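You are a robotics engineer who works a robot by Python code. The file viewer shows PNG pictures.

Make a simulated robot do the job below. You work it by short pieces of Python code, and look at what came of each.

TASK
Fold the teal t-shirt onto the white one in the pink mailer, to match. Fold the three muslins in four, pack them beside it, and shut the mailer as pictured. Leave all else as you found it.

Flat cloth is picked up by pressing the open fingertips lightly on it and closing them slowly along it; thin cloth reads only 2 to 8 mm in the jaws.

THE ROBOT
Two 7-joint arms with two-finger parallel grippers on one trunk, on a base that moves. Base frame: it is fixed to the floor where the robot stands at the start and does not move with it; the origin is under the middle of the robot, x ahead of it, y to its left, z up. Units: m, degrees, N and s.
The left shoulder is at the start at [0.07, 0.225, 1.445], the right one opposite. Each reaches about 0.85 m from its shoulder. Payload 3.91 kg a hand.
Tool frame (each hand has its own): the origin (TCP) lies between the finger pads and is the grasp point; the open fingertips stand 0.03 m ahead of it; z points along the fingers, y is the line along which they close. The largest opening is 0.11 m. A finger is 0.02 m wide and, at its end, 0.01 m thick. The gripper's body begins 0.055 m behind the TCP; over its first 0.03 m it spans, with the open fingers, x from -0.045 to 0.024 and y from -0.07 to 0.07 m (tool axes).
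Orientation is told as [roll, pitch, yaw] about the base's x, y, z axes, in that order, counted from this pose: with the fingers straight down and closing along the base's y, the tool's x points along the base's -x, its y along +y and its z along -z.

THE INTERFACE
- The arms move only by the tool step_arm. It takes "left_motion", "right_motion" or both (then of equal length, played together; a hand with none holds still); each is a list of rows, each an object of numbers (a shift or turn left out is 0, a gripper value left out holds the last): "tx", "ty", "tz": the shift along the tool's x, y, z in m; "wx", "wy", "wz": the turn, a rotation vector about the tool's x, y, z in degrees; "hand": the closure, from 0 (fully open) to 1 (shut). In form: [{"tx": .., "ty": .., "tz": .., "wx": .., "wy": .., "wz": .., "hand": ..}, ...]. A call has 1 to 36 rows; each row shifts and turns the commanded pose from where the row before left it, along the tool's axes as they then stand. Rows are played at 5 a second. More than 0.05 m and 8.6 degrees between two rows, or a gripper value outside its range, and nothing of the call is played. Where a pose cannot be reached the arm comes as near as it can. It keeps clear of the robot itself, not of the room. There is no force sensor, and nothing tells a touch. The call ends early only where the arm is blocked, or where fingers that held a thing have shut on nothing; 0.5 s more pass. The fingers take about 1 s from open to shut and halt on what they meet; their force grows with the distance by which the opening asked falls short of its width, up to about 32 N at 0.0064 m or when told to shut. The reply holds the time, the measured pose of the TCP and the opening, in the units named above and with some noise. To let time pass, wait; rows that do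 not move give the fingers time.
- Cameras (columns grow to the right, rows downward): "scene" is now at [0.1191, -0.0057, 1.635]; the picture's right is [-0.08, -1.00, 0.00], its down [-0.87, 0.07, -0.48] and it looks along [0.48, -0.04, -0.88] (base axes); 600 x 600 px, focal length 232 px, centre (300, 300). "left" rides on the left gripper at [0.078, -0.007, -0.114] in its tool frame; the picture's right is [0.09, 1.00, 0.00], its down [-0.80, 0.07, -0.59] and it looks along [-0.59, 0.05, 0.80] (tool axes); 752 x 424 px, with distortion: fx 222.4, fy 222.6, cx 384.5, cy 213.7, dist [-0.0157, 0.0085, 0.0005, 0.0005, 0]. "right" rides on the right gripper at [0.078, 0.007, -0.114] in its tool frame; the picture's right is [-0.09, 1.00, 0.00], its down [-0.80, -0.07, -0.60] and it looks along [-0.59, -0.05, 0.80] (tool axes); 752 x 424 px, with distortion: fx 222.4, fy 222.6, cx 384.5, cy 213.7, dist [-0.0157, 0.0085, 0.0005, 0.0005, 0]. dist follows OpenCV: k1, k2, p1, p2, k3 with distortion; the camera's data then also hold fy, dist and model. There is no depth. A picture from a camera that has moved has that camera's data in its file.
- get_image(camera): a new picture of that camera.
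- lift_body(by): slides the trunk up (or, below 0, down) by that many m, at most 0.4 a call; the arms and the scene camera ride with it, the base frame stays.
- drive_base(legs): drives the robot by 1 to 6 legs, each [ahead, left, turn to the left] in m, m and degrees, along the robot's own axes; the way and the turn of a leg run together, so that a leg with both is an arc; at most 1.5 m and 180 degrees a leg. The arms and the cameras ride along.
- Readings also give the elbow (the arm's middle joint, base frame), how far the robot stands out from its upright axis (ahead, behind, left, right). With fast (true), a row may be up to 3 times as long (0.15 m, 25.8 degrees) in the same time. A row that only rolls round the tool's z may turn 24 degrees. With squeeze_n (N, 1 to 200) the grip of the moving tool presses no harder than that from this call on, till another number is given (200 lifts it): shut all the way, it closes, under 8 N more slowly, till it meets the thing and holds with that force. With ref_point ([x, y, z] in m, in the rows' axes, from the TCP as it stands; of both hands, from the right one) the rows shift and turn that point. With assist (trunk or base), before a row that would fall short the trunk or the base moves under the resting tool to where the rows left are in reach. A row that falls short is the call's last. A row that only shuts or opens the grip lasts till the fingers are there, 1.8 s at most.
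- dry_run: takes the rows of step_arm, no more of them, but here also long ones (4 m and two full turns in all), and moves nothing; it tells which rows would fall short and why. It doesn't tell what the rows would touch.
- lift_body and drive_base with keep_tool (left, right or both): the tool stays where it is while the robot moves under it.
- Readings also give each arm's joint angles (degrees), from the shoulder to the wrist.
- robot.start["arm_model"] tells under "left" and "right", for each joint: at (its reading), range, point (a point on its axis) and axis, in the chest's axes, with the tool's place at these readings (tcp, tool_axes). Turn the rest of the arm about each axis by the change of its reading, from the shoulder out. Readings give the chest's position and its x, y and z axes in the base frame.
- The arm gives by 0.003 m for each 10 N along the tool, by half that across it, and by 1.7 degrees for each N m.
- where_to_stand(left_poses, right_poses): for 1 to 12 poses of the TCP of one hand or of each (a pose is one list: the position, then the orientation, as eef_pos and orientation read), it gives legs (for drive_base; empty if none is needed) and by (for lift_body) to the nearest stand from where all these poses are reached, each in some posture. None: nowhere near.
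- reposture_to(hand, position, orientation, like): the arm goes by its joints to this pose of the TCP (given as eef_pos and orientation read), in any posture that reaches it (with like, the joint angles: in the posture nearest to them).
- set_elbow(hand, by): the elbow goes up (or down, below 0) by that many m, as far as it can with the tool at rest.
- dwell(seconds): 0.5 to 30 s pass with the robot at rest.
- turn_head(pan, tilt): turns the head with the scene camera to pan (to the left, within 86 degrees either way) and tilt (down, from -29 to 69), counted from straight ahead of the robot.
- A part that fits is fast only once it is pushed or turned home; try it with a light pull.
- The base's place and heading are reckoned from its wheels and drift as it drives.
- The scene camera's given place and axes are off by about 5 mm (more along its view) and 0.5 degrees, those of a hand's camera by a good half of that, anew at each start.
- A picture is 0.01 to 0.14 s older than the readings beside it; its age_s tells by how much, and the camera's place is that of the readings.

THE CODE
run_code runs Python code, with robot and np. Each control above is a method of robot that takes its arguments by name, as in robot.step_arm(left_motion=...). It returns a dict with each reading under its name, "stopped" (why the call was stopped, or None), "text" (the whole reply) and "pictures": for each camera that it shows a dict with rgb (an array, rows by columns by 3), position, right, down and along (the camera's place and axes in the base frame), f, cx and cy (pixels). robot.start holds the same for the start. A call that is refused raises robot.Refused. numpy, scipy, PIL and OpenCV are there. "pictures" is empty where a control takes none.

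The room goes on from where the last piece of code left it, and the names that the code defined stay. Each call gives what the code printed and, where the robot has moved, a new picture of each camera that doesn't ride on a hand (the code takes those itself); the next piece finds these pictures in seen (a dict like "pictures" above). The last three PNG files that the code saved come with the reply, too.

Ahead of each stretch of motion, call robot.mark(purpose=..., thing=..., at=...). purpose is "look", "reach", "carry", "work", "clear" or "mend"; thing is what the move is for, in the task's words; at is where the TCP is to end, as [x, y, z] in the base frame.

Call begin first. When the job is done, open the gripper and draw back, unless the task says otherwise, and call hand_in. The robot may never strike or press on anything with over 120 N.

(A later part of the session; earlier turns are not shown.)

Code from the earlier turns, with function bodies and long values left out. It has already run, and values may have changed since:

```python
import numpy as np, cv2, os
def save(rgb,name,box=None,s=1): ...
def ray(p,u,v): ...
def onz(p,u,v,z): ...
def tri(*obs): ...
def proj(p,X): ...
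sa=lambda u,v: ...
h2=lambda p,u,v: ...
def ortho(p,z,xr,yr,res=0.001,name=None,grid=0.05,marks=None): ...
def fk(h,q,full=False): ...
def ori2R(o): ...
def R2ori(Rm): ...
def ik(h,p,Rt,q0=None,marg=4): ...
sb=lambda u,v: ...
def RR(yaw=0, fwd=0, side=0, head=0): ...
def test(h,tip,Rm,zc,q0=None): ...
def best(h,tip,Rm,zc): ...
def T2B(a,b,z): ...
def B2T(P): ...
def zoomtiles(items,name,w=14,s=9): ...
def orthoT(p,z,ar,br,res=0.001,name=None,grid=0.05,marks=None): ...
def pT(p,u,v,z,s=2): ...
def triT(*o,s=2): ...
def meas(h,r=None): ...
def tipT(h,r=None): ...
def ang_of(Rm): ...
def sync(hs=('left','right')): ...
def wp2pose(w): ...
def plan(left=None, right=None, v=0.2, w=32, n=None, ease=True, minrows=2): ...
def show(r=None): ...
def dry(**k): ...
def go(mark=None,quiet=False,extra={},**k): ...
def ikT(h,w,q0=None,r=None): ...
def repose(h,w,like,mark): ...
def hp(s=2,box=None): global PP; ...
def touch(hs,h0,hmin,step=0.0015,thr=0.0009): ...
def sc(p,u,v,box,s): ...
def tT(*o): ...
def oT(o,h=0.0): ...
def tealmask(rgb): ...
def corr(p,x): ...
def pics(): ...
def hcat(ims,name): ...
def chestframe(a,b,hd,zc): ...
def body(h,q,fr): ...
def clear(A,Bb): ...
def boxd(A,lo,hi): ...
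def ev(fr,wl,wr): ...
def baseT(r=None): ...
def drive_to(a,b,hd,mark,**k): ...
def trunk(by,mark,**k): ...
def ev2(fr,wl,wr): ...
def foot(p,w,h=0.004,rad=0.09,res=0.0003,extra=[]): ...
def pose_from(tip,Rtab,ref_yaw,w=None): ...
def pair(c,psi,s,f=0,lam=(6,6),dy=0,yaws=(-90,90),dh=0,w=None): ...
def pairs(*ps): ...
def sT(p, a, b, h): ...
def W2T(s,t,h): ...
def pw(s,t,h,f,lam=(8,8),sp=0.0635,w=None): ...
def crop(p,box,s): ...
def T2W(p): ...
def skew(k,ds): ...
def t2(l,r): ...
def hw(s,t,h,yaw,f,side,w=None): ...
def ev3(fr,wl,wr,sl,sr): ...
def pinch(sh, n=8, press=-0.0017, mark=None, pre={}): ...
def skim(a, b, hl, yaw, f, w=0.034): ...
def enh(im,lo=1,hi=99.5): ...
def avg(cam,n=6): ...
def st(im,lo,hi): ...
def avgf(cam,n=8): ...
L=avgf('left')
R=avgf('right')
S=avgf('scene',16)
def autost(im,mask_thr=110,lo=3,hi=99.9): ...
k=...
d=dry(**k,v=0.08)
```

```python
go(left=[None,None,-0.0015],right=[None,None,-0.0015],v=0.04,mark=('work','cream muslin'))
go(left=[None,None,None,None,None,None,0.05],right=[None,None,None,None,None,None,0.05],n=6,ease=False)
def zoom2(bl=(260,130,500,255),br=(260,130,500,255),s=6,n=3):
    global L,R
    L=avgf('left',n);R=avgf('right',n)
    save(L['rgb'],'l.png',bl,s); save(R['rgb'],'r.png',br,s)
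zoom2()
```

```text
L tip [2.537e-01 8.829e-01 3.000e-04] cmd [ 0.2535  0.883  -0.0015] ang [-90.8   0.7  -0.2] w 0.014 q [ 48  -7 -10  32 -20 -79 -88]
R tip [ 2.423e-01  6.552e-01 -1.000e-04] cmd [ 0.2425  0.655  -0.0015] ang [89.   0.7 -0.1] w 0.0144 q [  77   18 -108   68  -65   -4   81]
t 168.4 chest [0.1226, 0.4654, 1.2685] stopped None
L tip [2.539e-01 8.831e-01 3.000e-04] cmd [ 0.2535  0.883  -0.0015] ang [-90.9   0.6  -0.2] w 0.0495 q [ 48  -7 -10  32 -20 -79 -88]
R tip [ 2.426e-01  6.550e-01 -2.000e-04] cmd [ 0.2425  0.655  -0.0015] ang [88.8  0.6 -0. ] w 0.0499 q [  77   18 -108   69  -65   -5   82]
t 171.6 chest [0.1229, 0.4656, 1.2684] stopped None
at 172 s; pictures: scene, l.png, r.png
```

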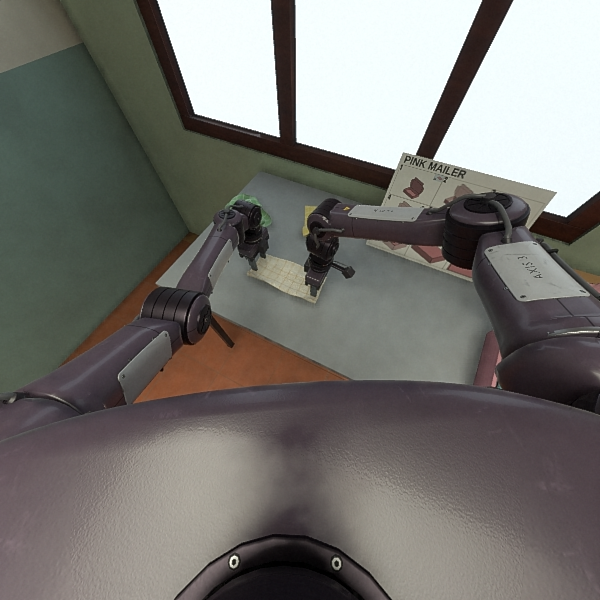

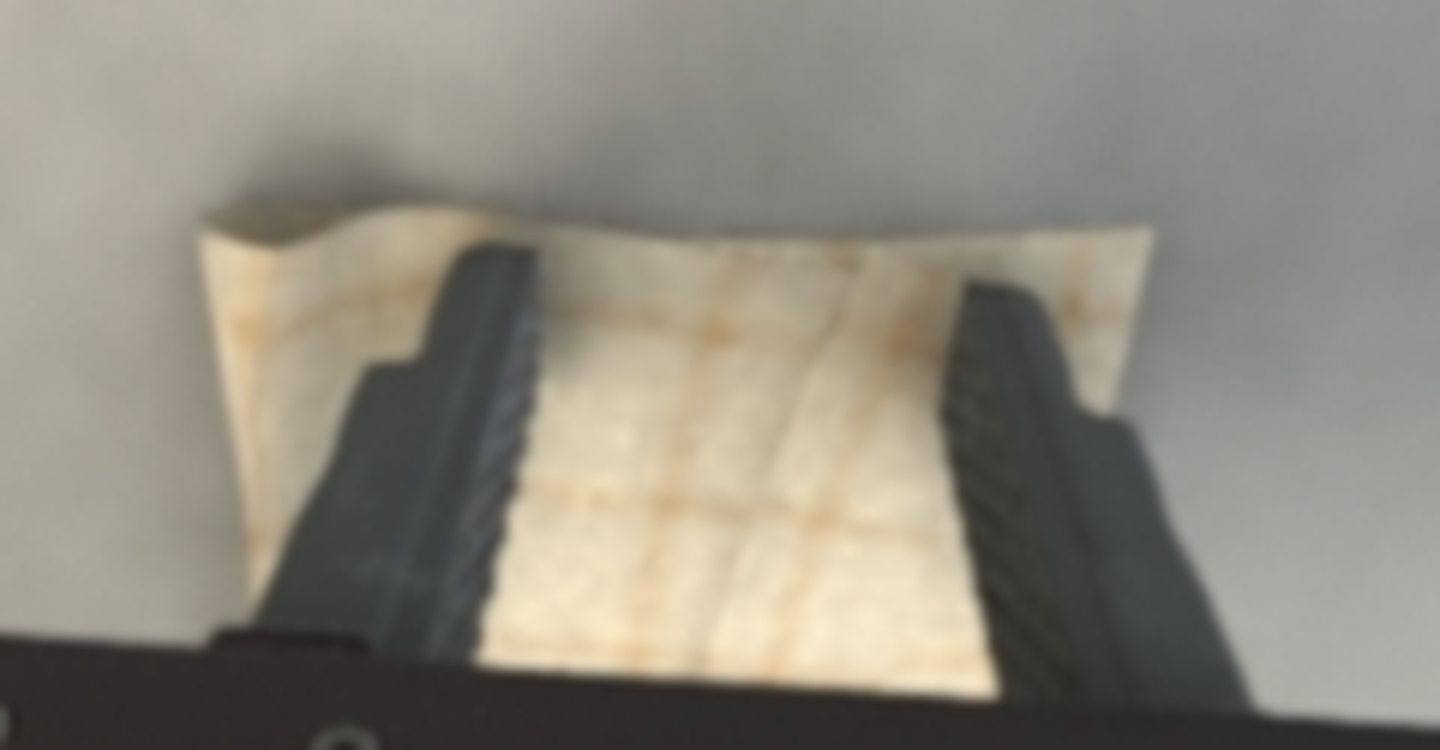

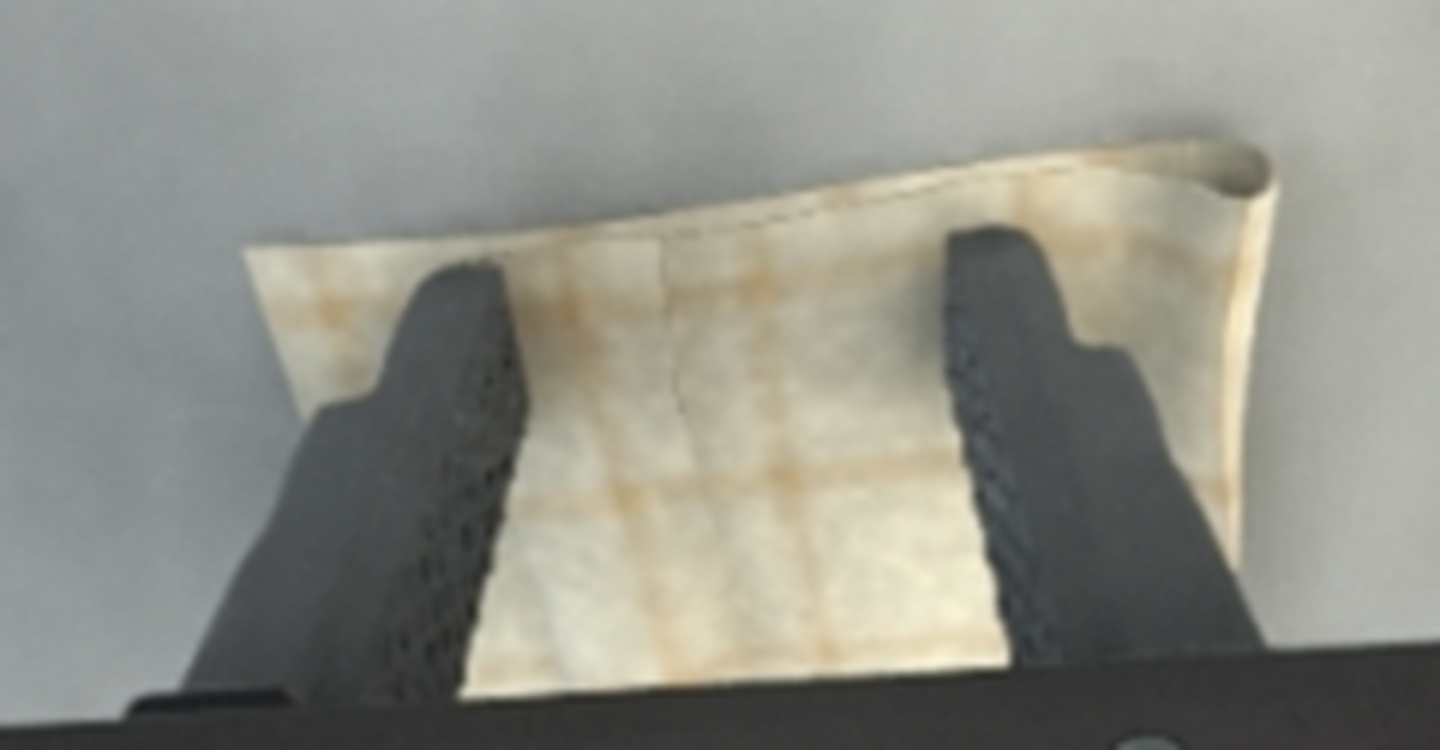

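```python
bx=(260,130,500,255)
print('R fold',oT(sc(R,1275,180,bx,6),0.006),oT(sc(R,1242,540,bx,6),0.006),'side',oT(sc(R,1000,165,bx,6),0.001),oT(sc(R,660,215,bx,6),0.001),'corner',oT(sc(R,245,250,bx,6),0.0),'strip',oT(sc(R,660,240,bx,6),0.002))
print('L fold',oT(sc(L,200,230,bx,6),0.008),oT(sc(L,250,600,bx,6),0.008),'side',oT(sc(L,420,208,bx,6),0.001),oT(sc(L,700,240,bx,6),0.001),'corner',oT(sc(L,1155,228,bx,6),0.0),'strip',oT(sc(L,865,255,bx,6),0.002))
save(R['rgb'],'r.png',(430,140,490,200),16); save(L['rgb'],'l.png',(280,145,350,200),16)
```

```text
R fold [0.1835 0.6409 0.006 ] [0.1816 0.6908 0.006 ] side [0.2124 0.6382 0.001 ] [0.2511 0.6402 0.001 ] corner [0.3006 0.6399 0.    ] strip [0.2514 0.6429 0.002 ]
L fold [0.1921 0.8948 0.008 ] [0.1895 0.8409 0.008 ] side [0.2149 0.8957 0.001 ] [0.2471 0.8938 0.001 ] corner [0.3001 0.8985 0.    ] strip [0.2663 0.8937 0.002 ]
at 172 s; pictures: r.png, l.png
```

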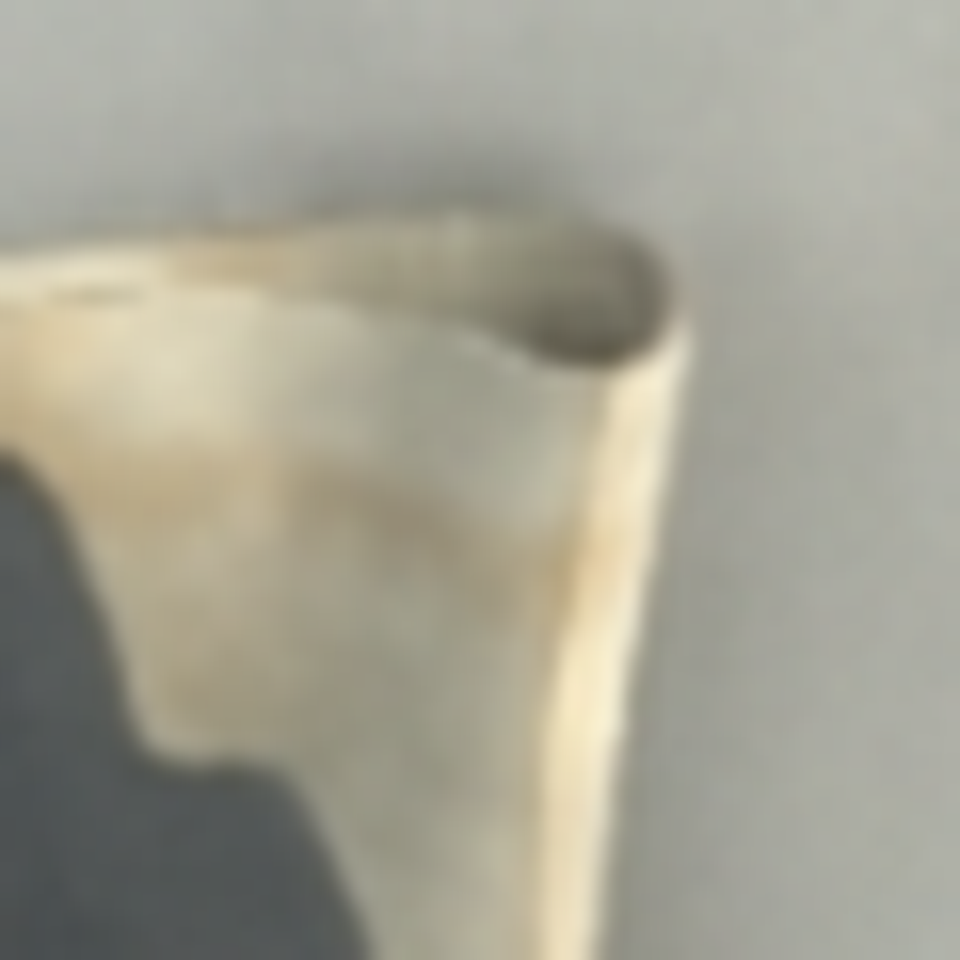

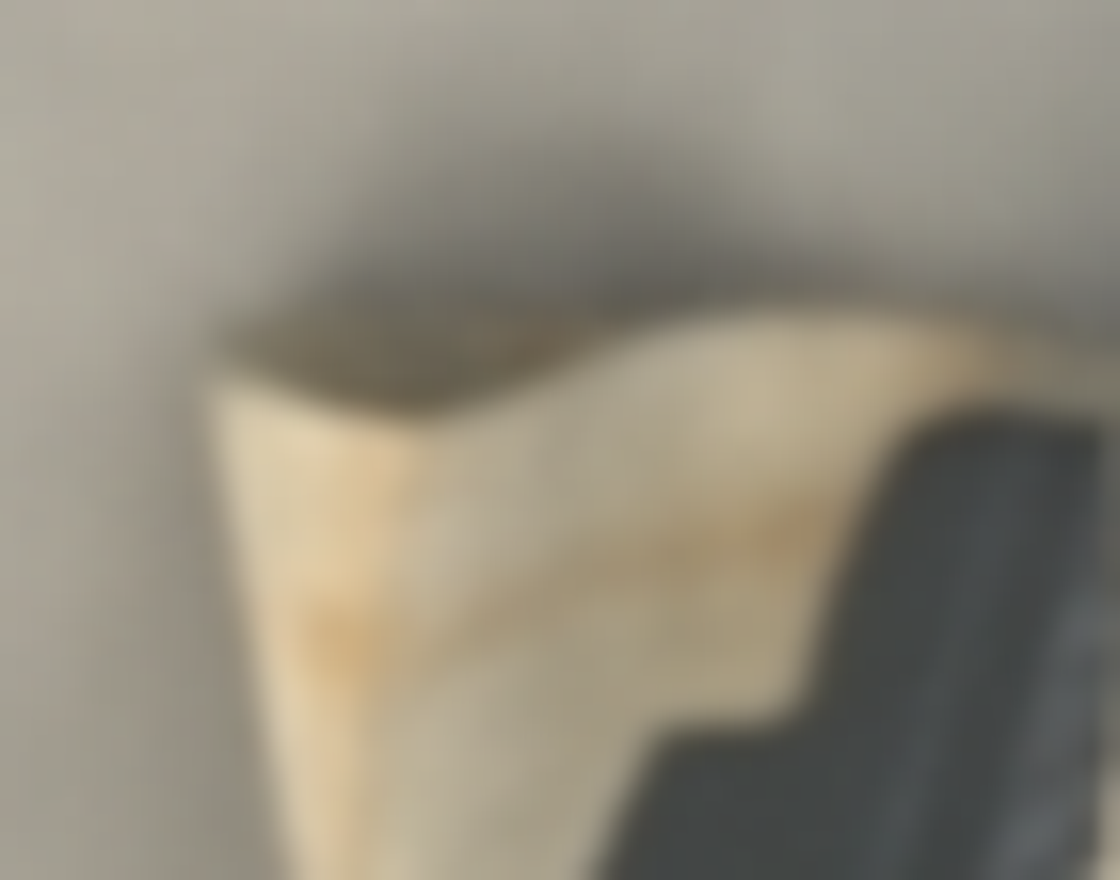

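```python
go(left=[0.2535-0.024,None,-0.0003],right=[0.2425-0.013,None,-0.0005],v=0.04,mark=('work','cream muslin'))
zoom2()
```

```text
L tip [2.294e-01 8.827e-01 4.000e-04] cmd [ 2.295e-01  8.830e-01 -3.000e-04] ang [-90.8   0.6  -0.2] w 0.0499 q [ 40  -5  -9  45 -24 -84 -86]
R tip [0.2298 0.655  0.    ] cmd [ 2.295e-01  6.550e-01 -5.000e-04] ang [88.9  0.6 -0. ] w 0.0503 q [  77   19 -107   72  -66   -6   83]
t 173.1 chest [0.1232, 0.4658, 1.2684] stopped None
at 173 s; pictures: scene, l.png, r.png
```

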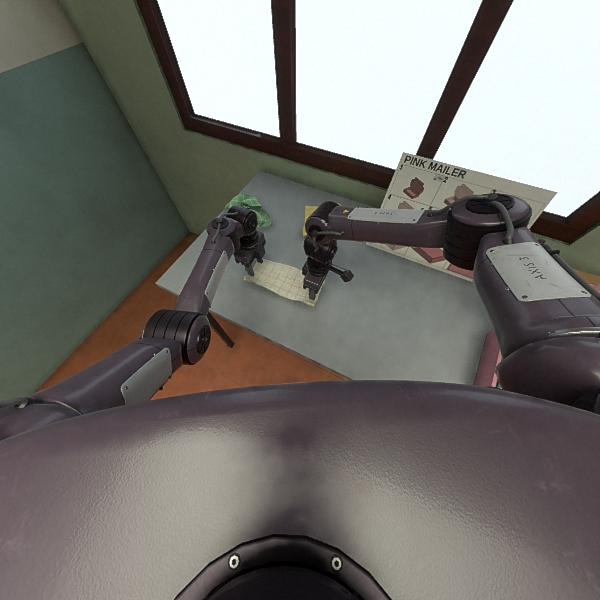

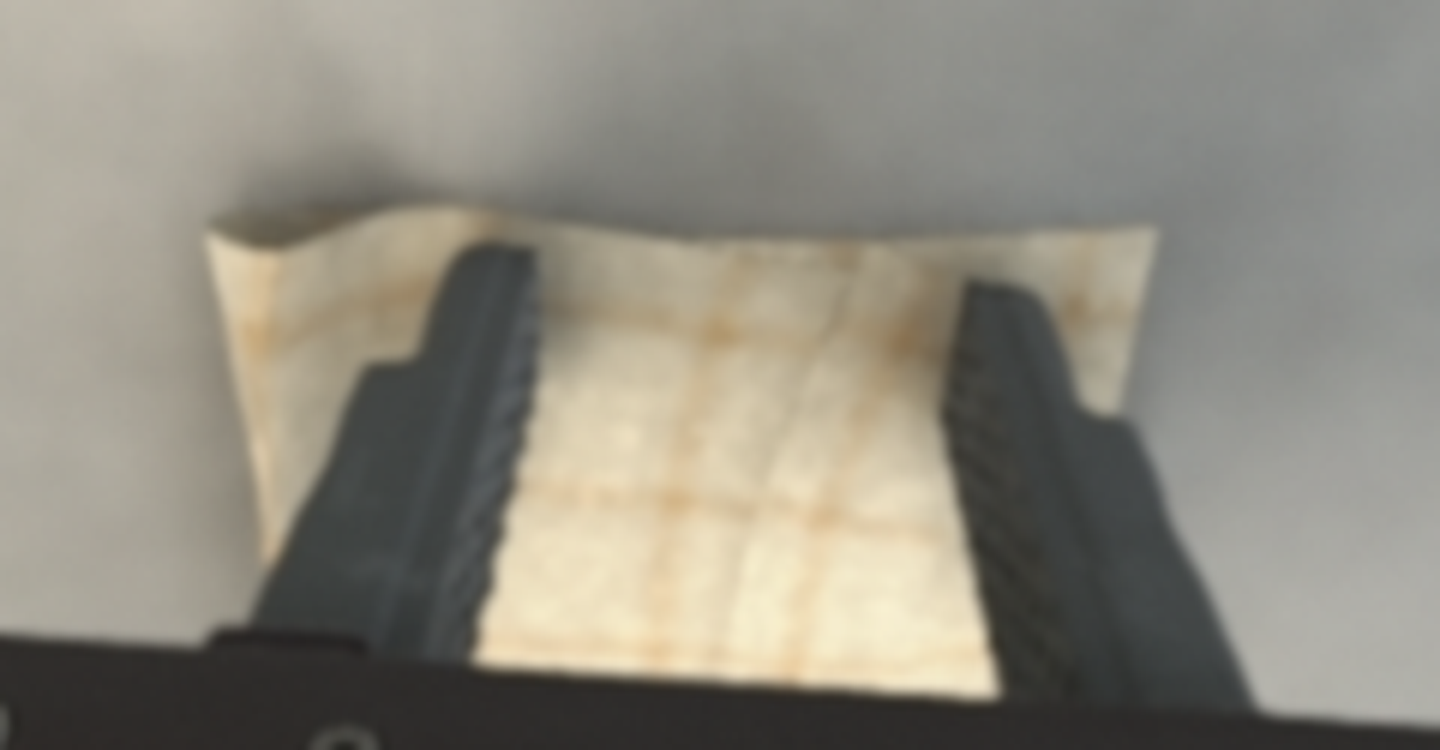

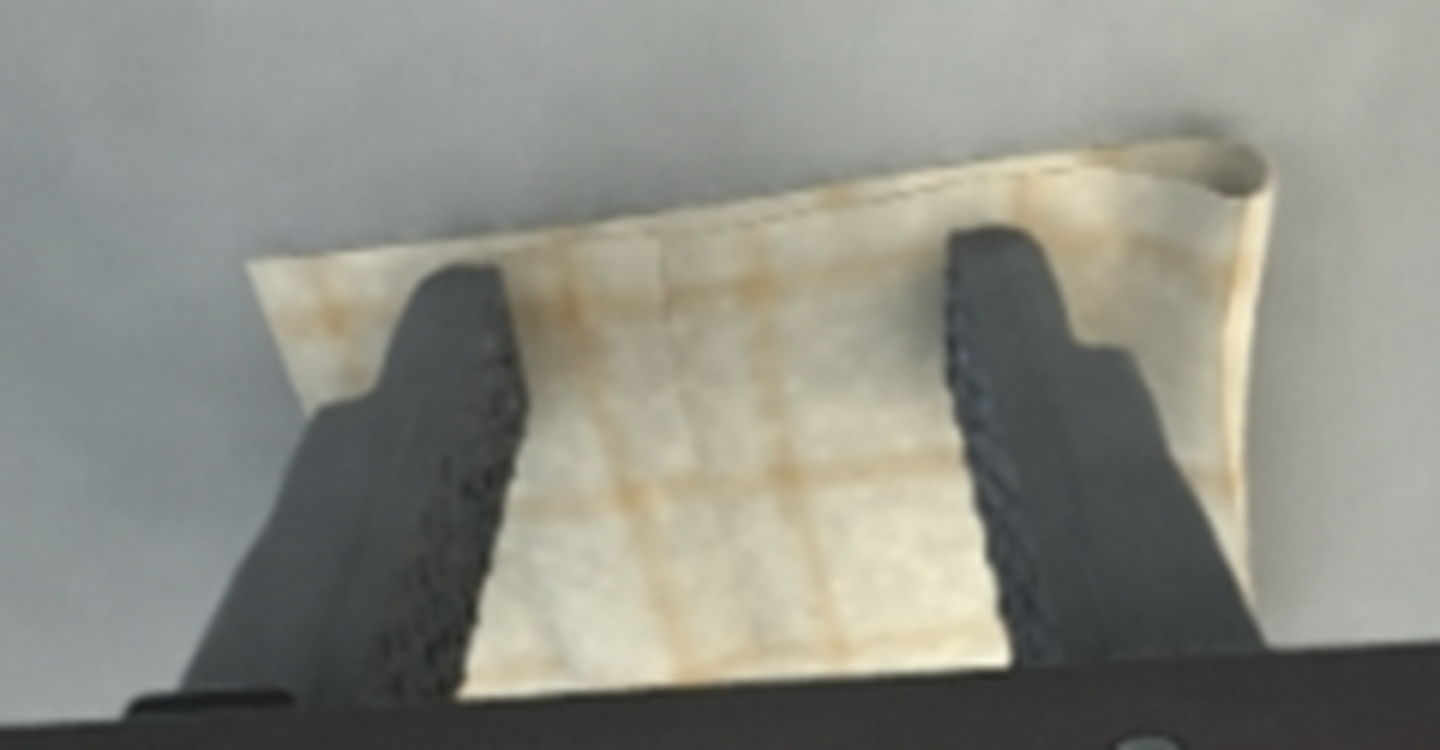

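```python
k=dict(left=[[0.226,None,0.016],[0.205,0.882,0.027,None,None,None,0.042],[0.182,0.881,0.018],[0.181,0.881,0.002]],
       right=[[0.227,None,0.016],[0.206,0.655,0.027,None,None,None,0.042],[0.184,0.655,0.018],[0.183,0.655,0.002]])
d=dry(**k,v=0.1)
if 'every row' in d['text']:
    go(**k,v=0.1,mark=('reach','cream muslin'))
    zoom2()
```

```text
rows 6 every row is in reach
L tip [0.1819 0.8806 0.003 ] cmd [0.181 0.881 0.002] ang [-90.9   0.5  -0.3] w 0.0421 q [ 29  -4  -5  63 -29 -91 -84]
R tip [0.183  0.6549 0.0017] cmd [0.183 0.655 0.002] ang [88.9  0.5 -0.1] w 0.0425 q [  76   20 -107   80  -67  -10   91]
t 175.4 chest [0.1231, 0.4659, 1.2694] stopped None
at 175 s; pictures: scene, l.png, r.png
```

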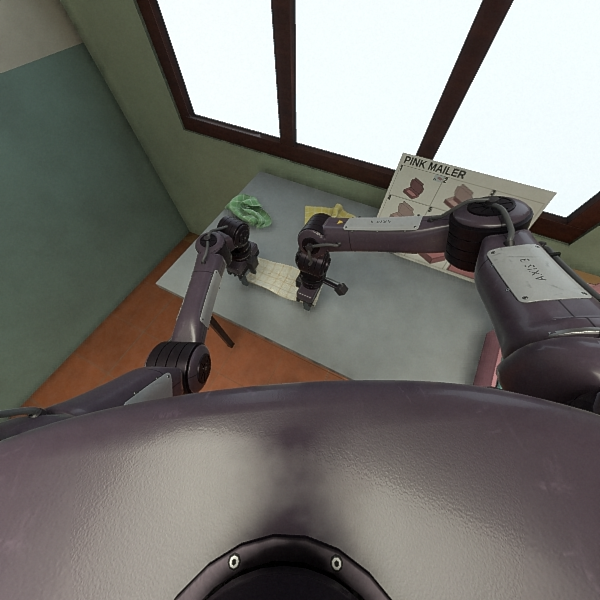

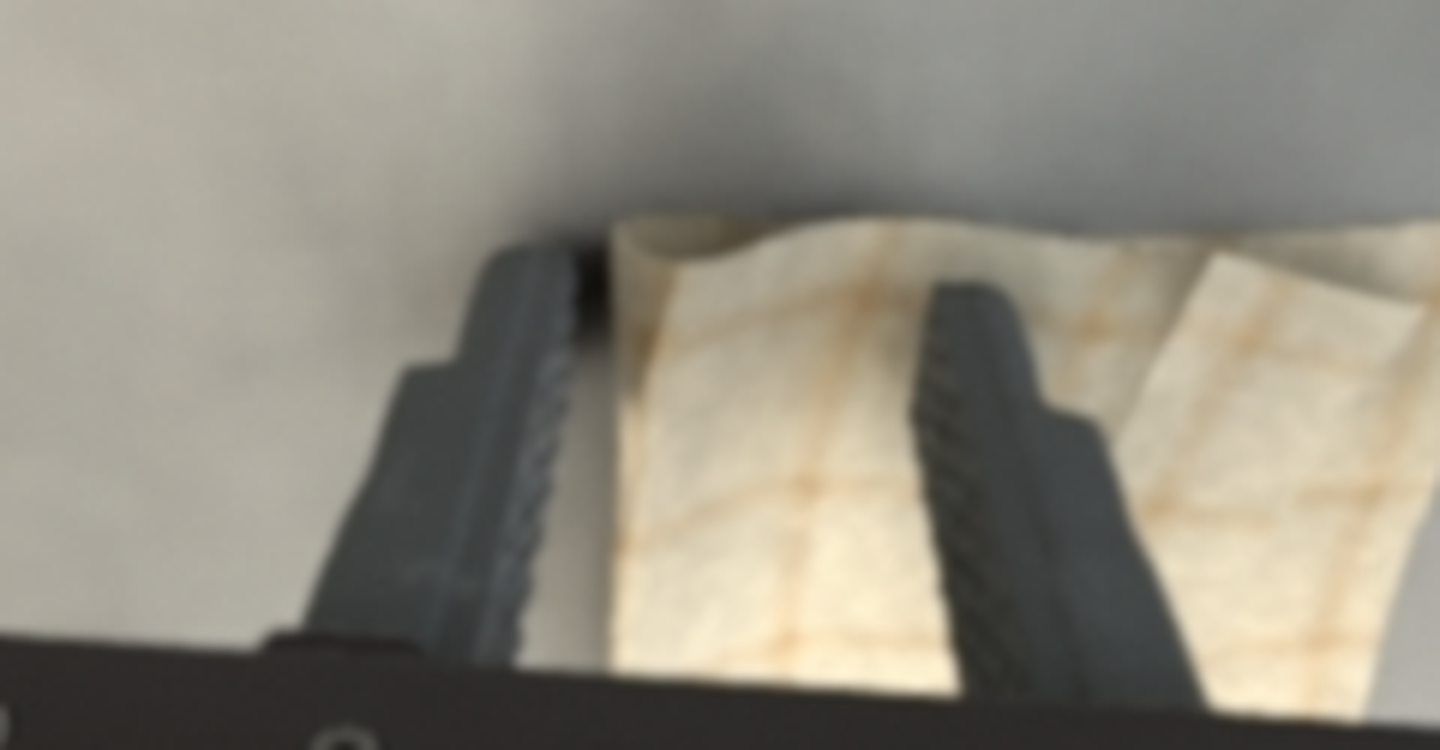

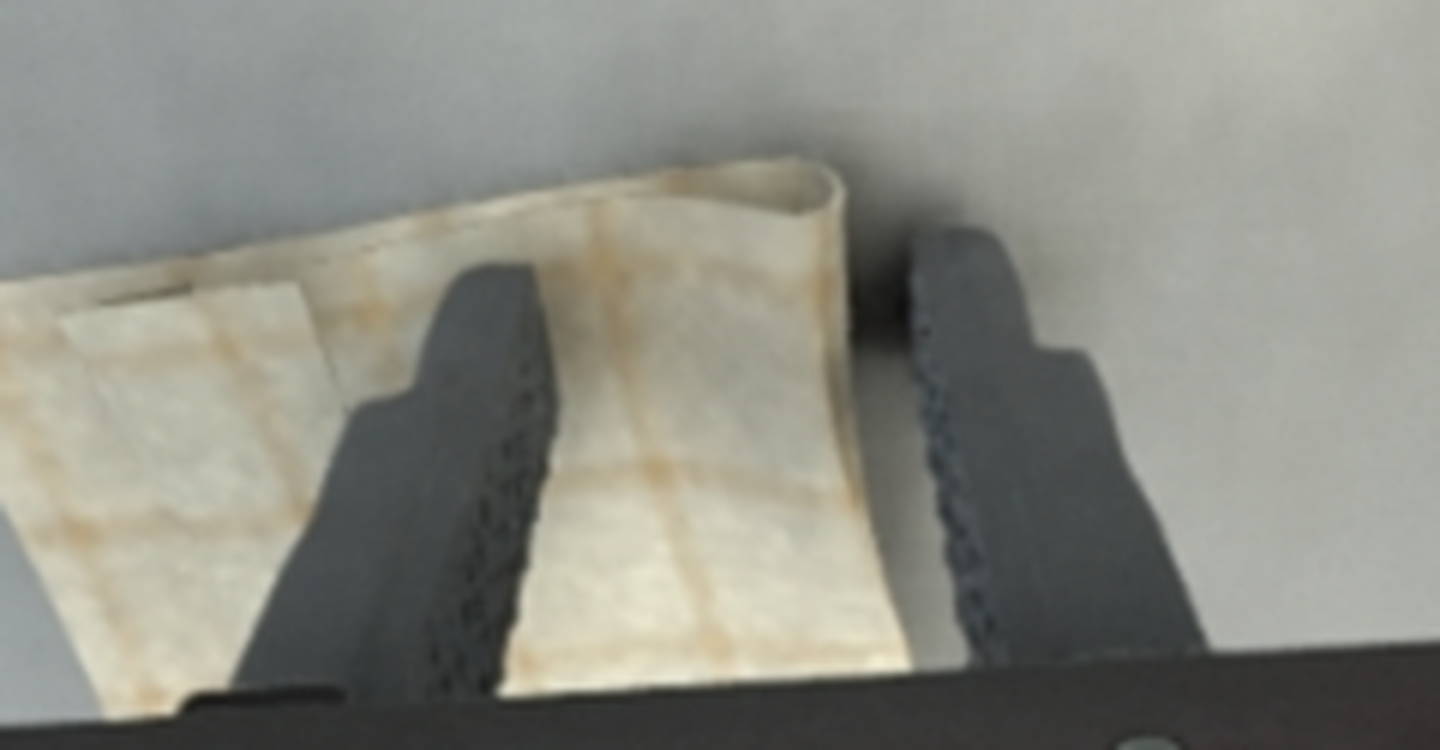

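```python
go(left=[0.179,None,0.001,None,None,None,0.0],right=[0.181,None,0.001,None,None,None,0.0],n=7,ease=False,mark=('reach','cream muslin'))
zoom2()
```

```text
L tip [0.1802 0.8805 0.0016] cmd [0.179 0.881 0.001] ang [-90.8   0.6  -0.2] w 0.002 q [ 28  -4  -5  63 -29 -91 -84]
R tip [0.181 0.655 0.001] cmd [0.181 0.655 0.001] ang [89.   0.5 -0. ] w 0.002 q [  76   20 -107   80  -67  -10   91]
t 184.8 chest [0.123, 0.4659, 1.2694] stopped None
at 185 s; pictures: scene, l.png, r.png
```

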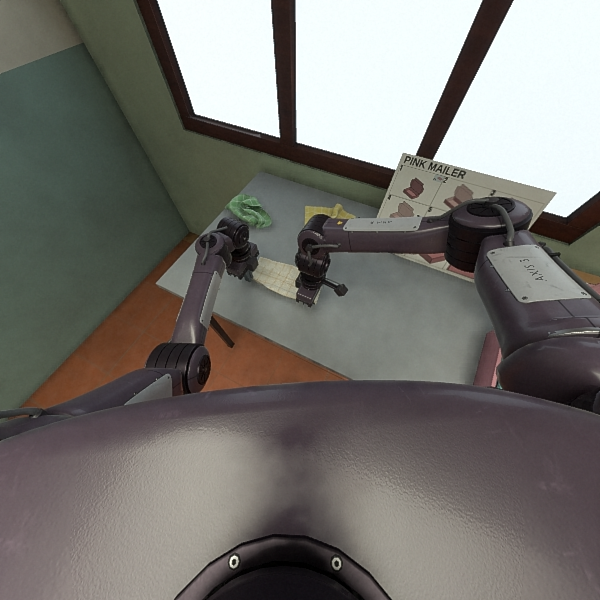

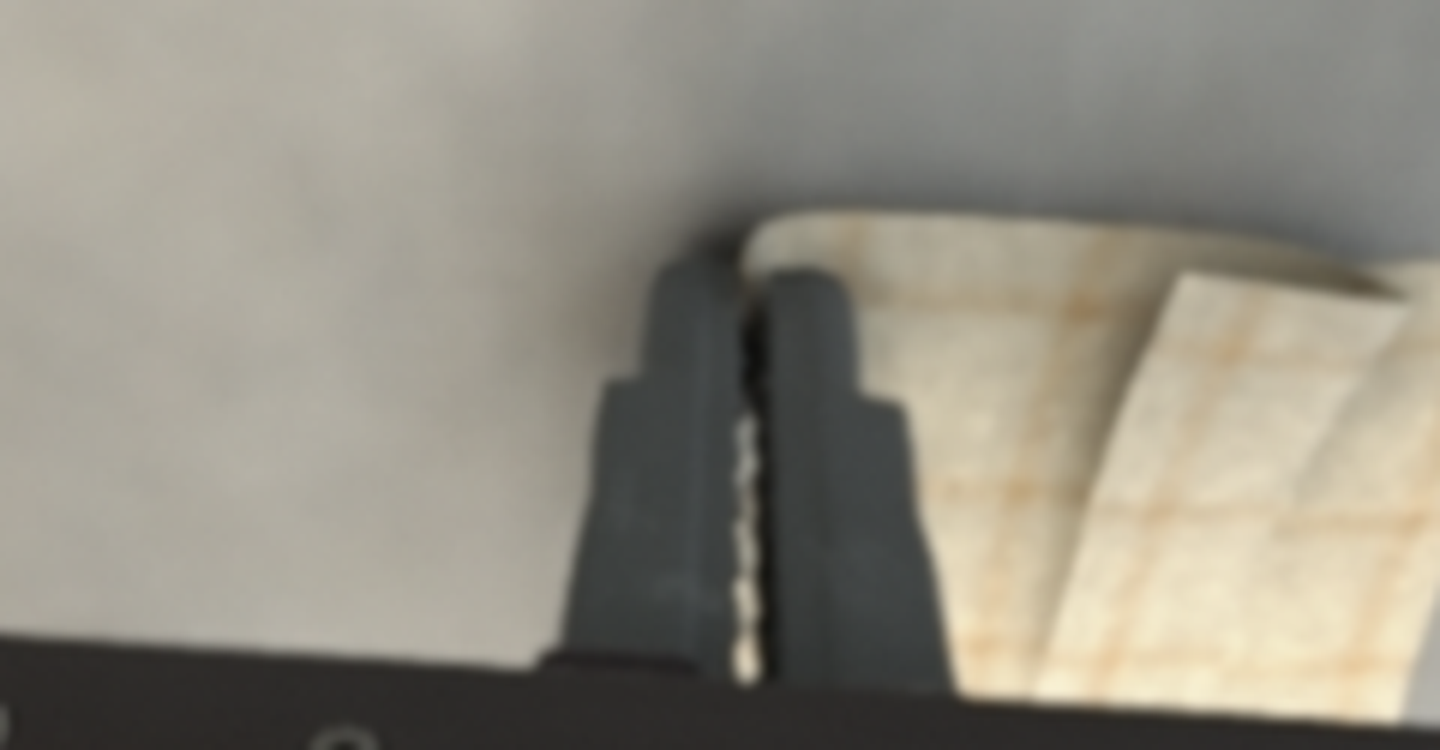

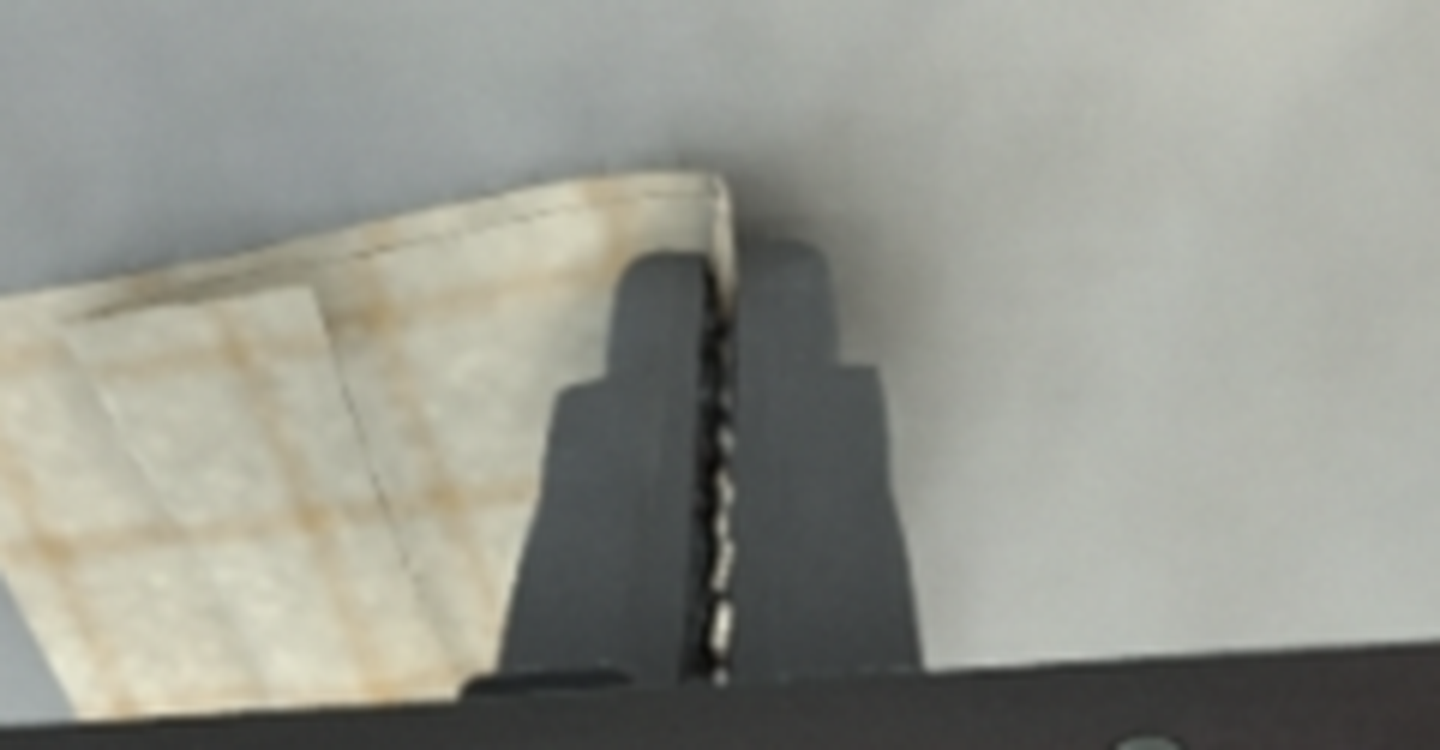

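```python
k=dict(left=[[0.195,0.882,0.05,None,4],[0.25,0.882,0.15,None,10]],right=[[0.197,0.654,0.05,None,4],[0.252,0.654,0.15,None,10]])
d=dry(**k,v=0.16)
if 'every row' in d['text']:
    go(**k,v=0.16,mark=('work','cream muslin'))
    P=hp(2); save(P['scene']['rgb'],'s.png',(220,200,360,320),8)
```

```text
rows 7 every row is in reach
L tip [0.2505 0.8821 0.1504] cmd [0.25  0.882 0.15 ] ang [-90.9   9.8  -0.2] w 0.002 q [  39  -11    1   70  -27 -101  -88]
R tip [0.252  0.654  0.1503] cmd [0.252 0.654 0.15 ] ang [89.   9.9 -0.3] w 0.002 q [ 100   22 -113   90  -73   -1   98]
t 187.0 chest [0.1233, 0.4659, 1.269] stopped None
at 187 s; pictures: scene, l.png, r.png, s.png
```

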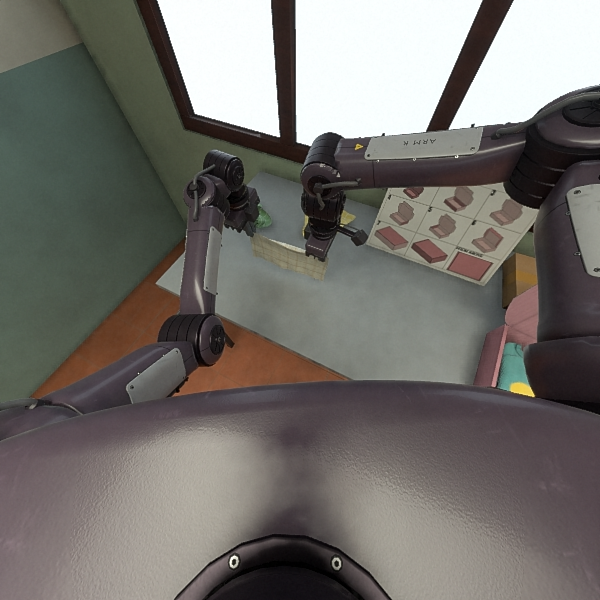

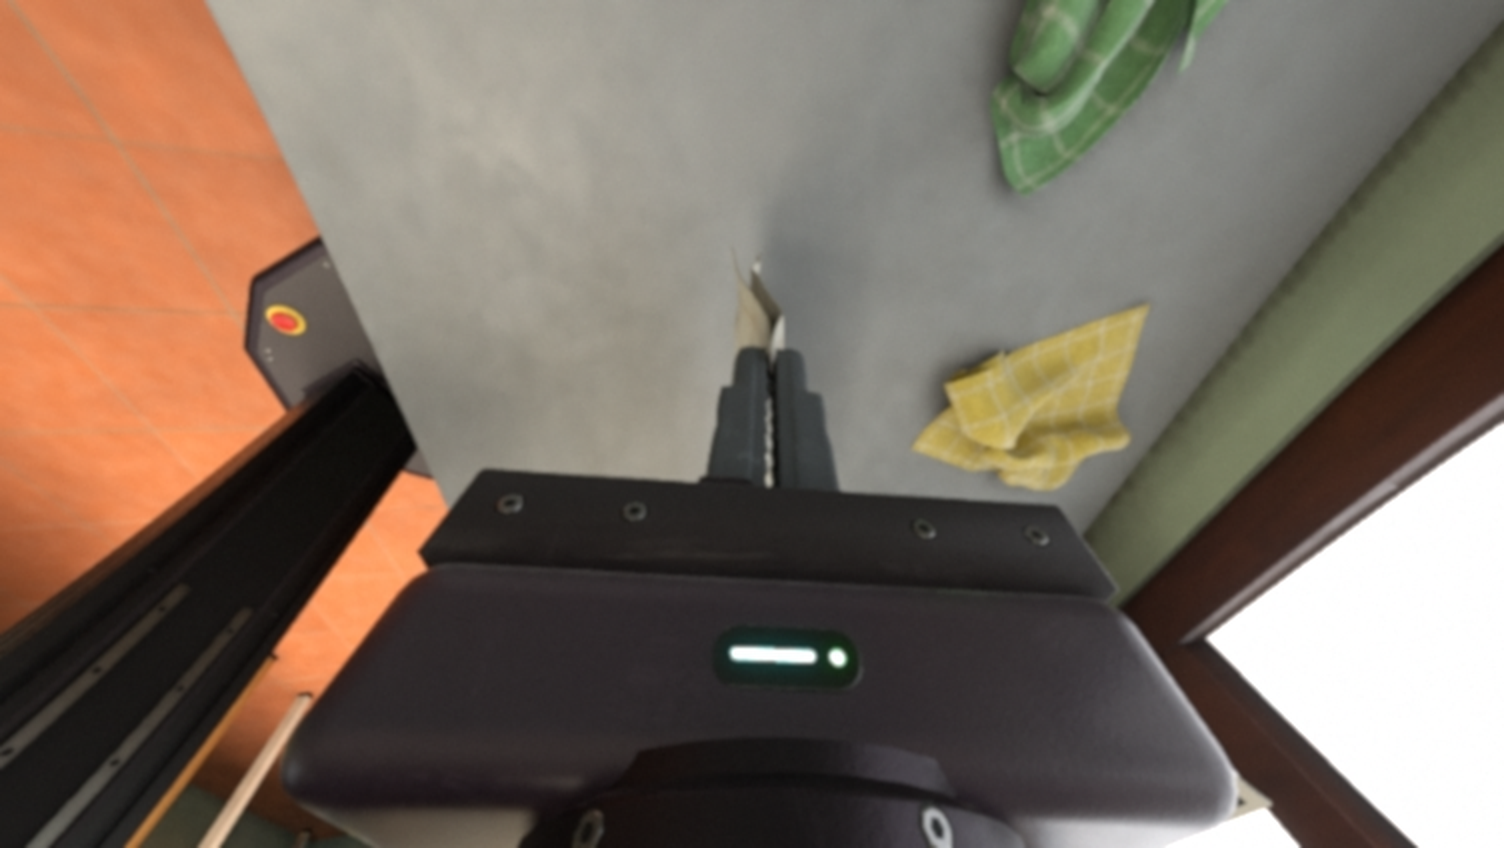

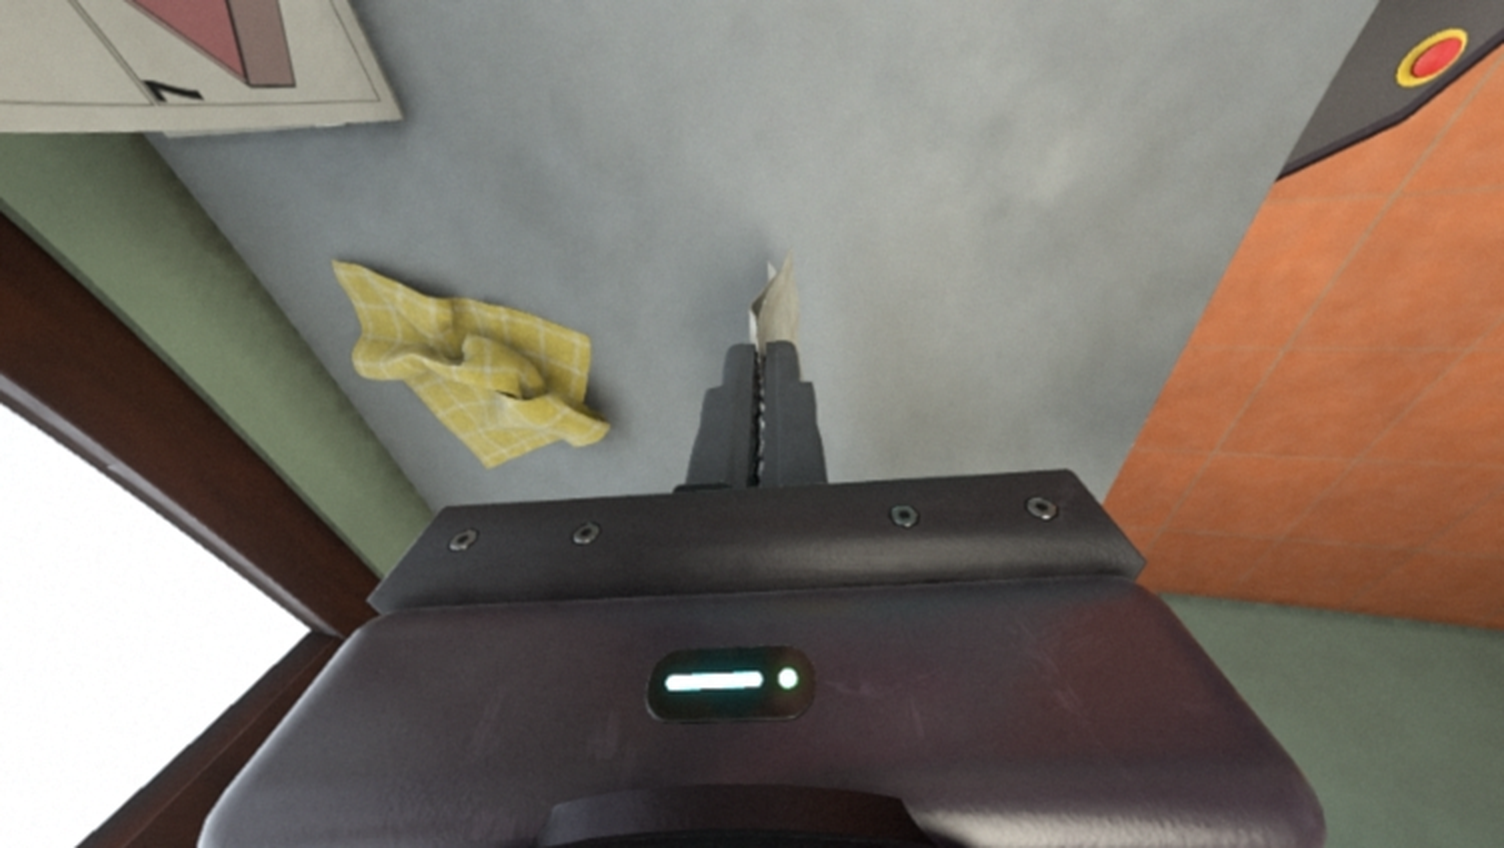

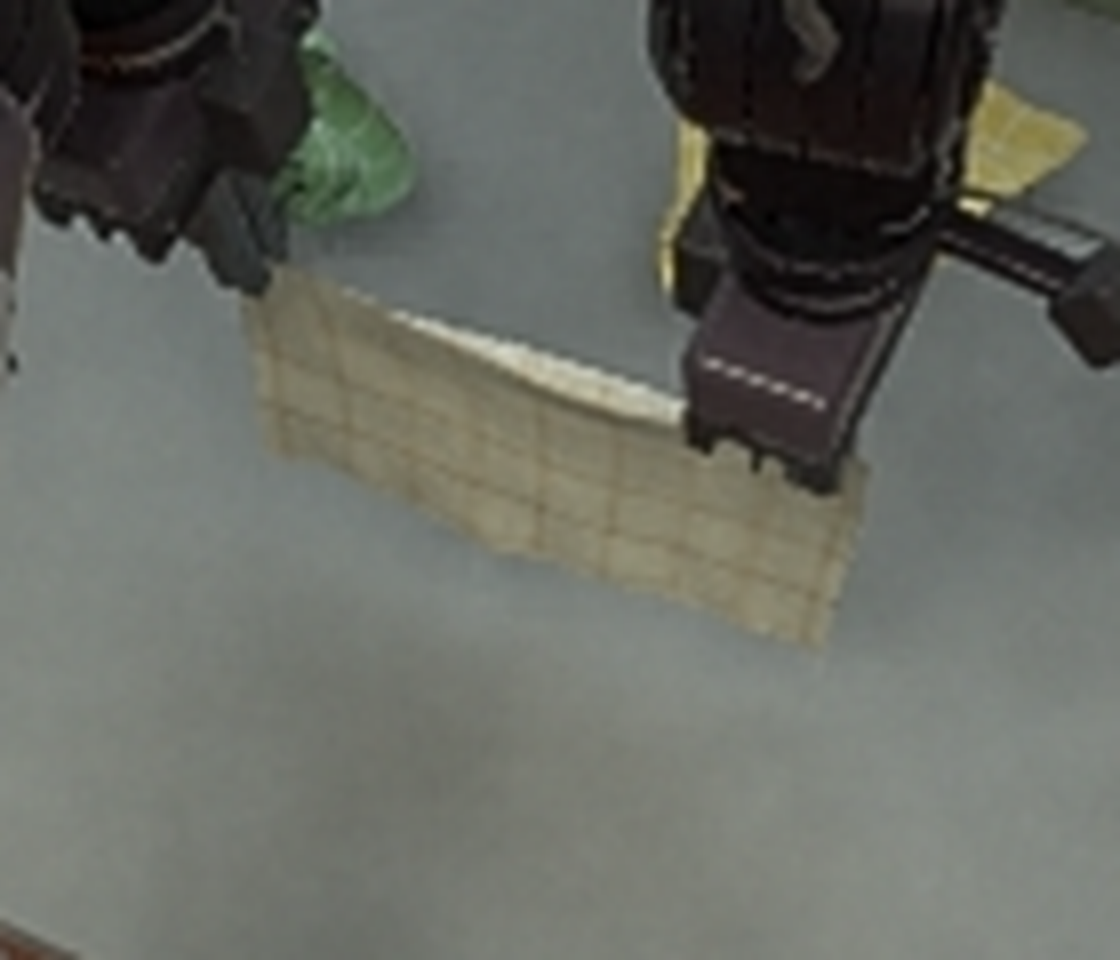

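```python
zoom2((345,105,425,195),(345,105,425,195),12,6)
```

```text
at 189 s; pictures: l.png, r.png
```

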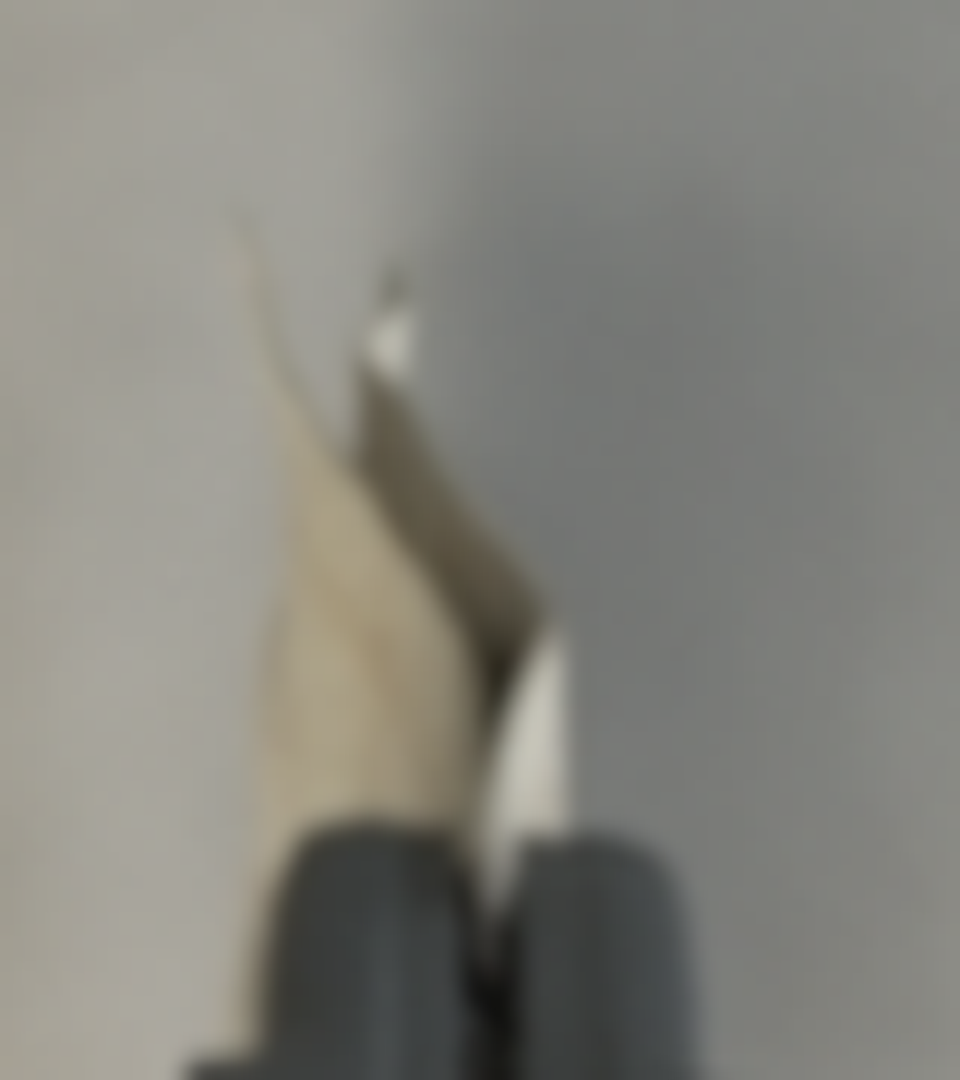

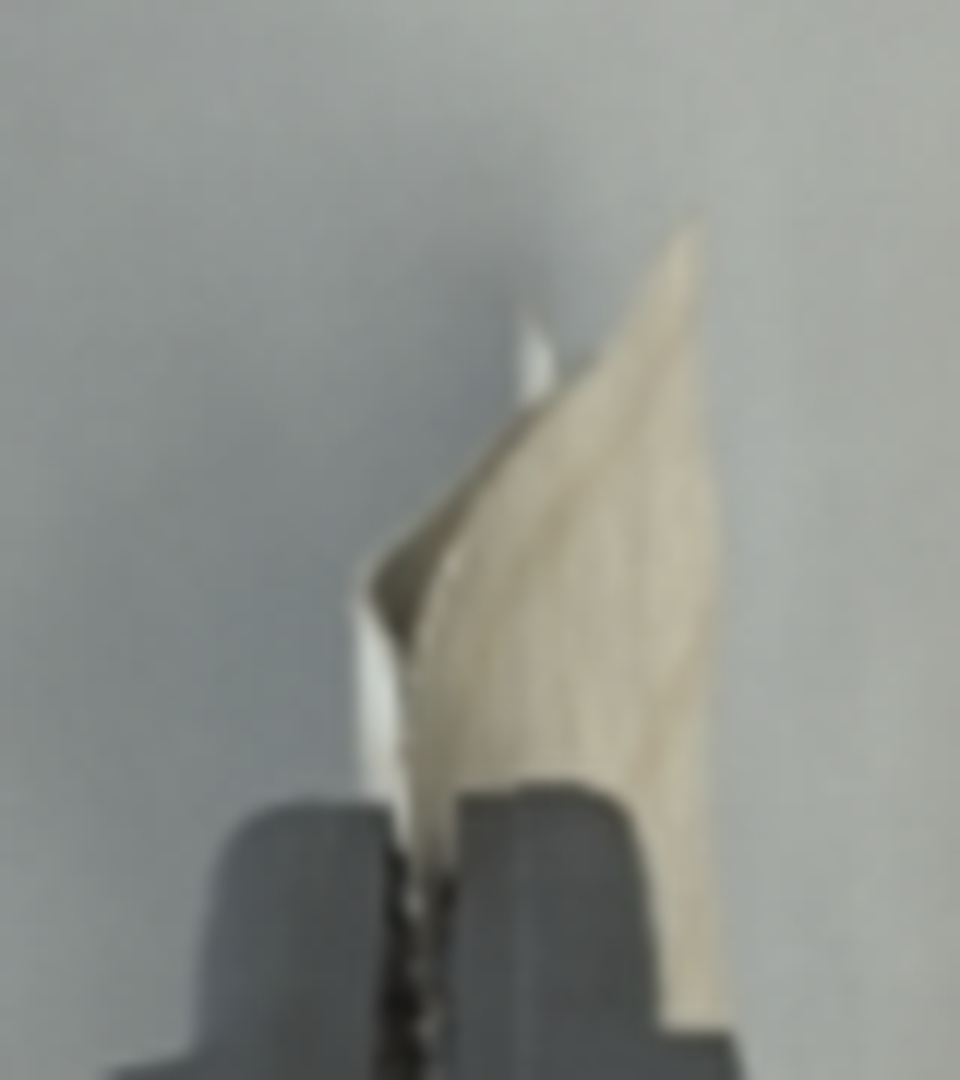

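```python
path=[(0.232,0.122,12),(0.198,0.085,15),(0.155,0.04,18),(0.122,0.012,20),(0.108,0.005,20)]
k=dict(left=[[a,0.882,h,None,f] for a,h,f in path],right=[[a+0.002,0.654,h,None,f] for a,h,f in path])
d=dry(**k,v=0.14)
if 'every row' in d['text']:
    go(**k,v=0.14,mark=('work','cream muslin'))
    P=hp(2); save(P['scene']['rgb'],'s.png',(220,230,360,350),8)
```

```text
rows 9 every row is in reach
L tip [0.1087 0.8812 0.0056] cmd [0.108 0.882 0.005] ang [-90.8  19.9  -0.2] w 0.002 q [  2  -4   6  96 -36 -78 -89]
R tip [0.1095 0.6545 0.0051] cmd [0.11  0.654 0.005] ang [88.8 20.  -0. ] w 0.002 q [  82    5 -121   96  -70  -29  124]
t 191.6 chest [0.122, 0.4657, 1.2674] stopped None
at 192 s; pictures: scene, l.png, r.png, s.png
```

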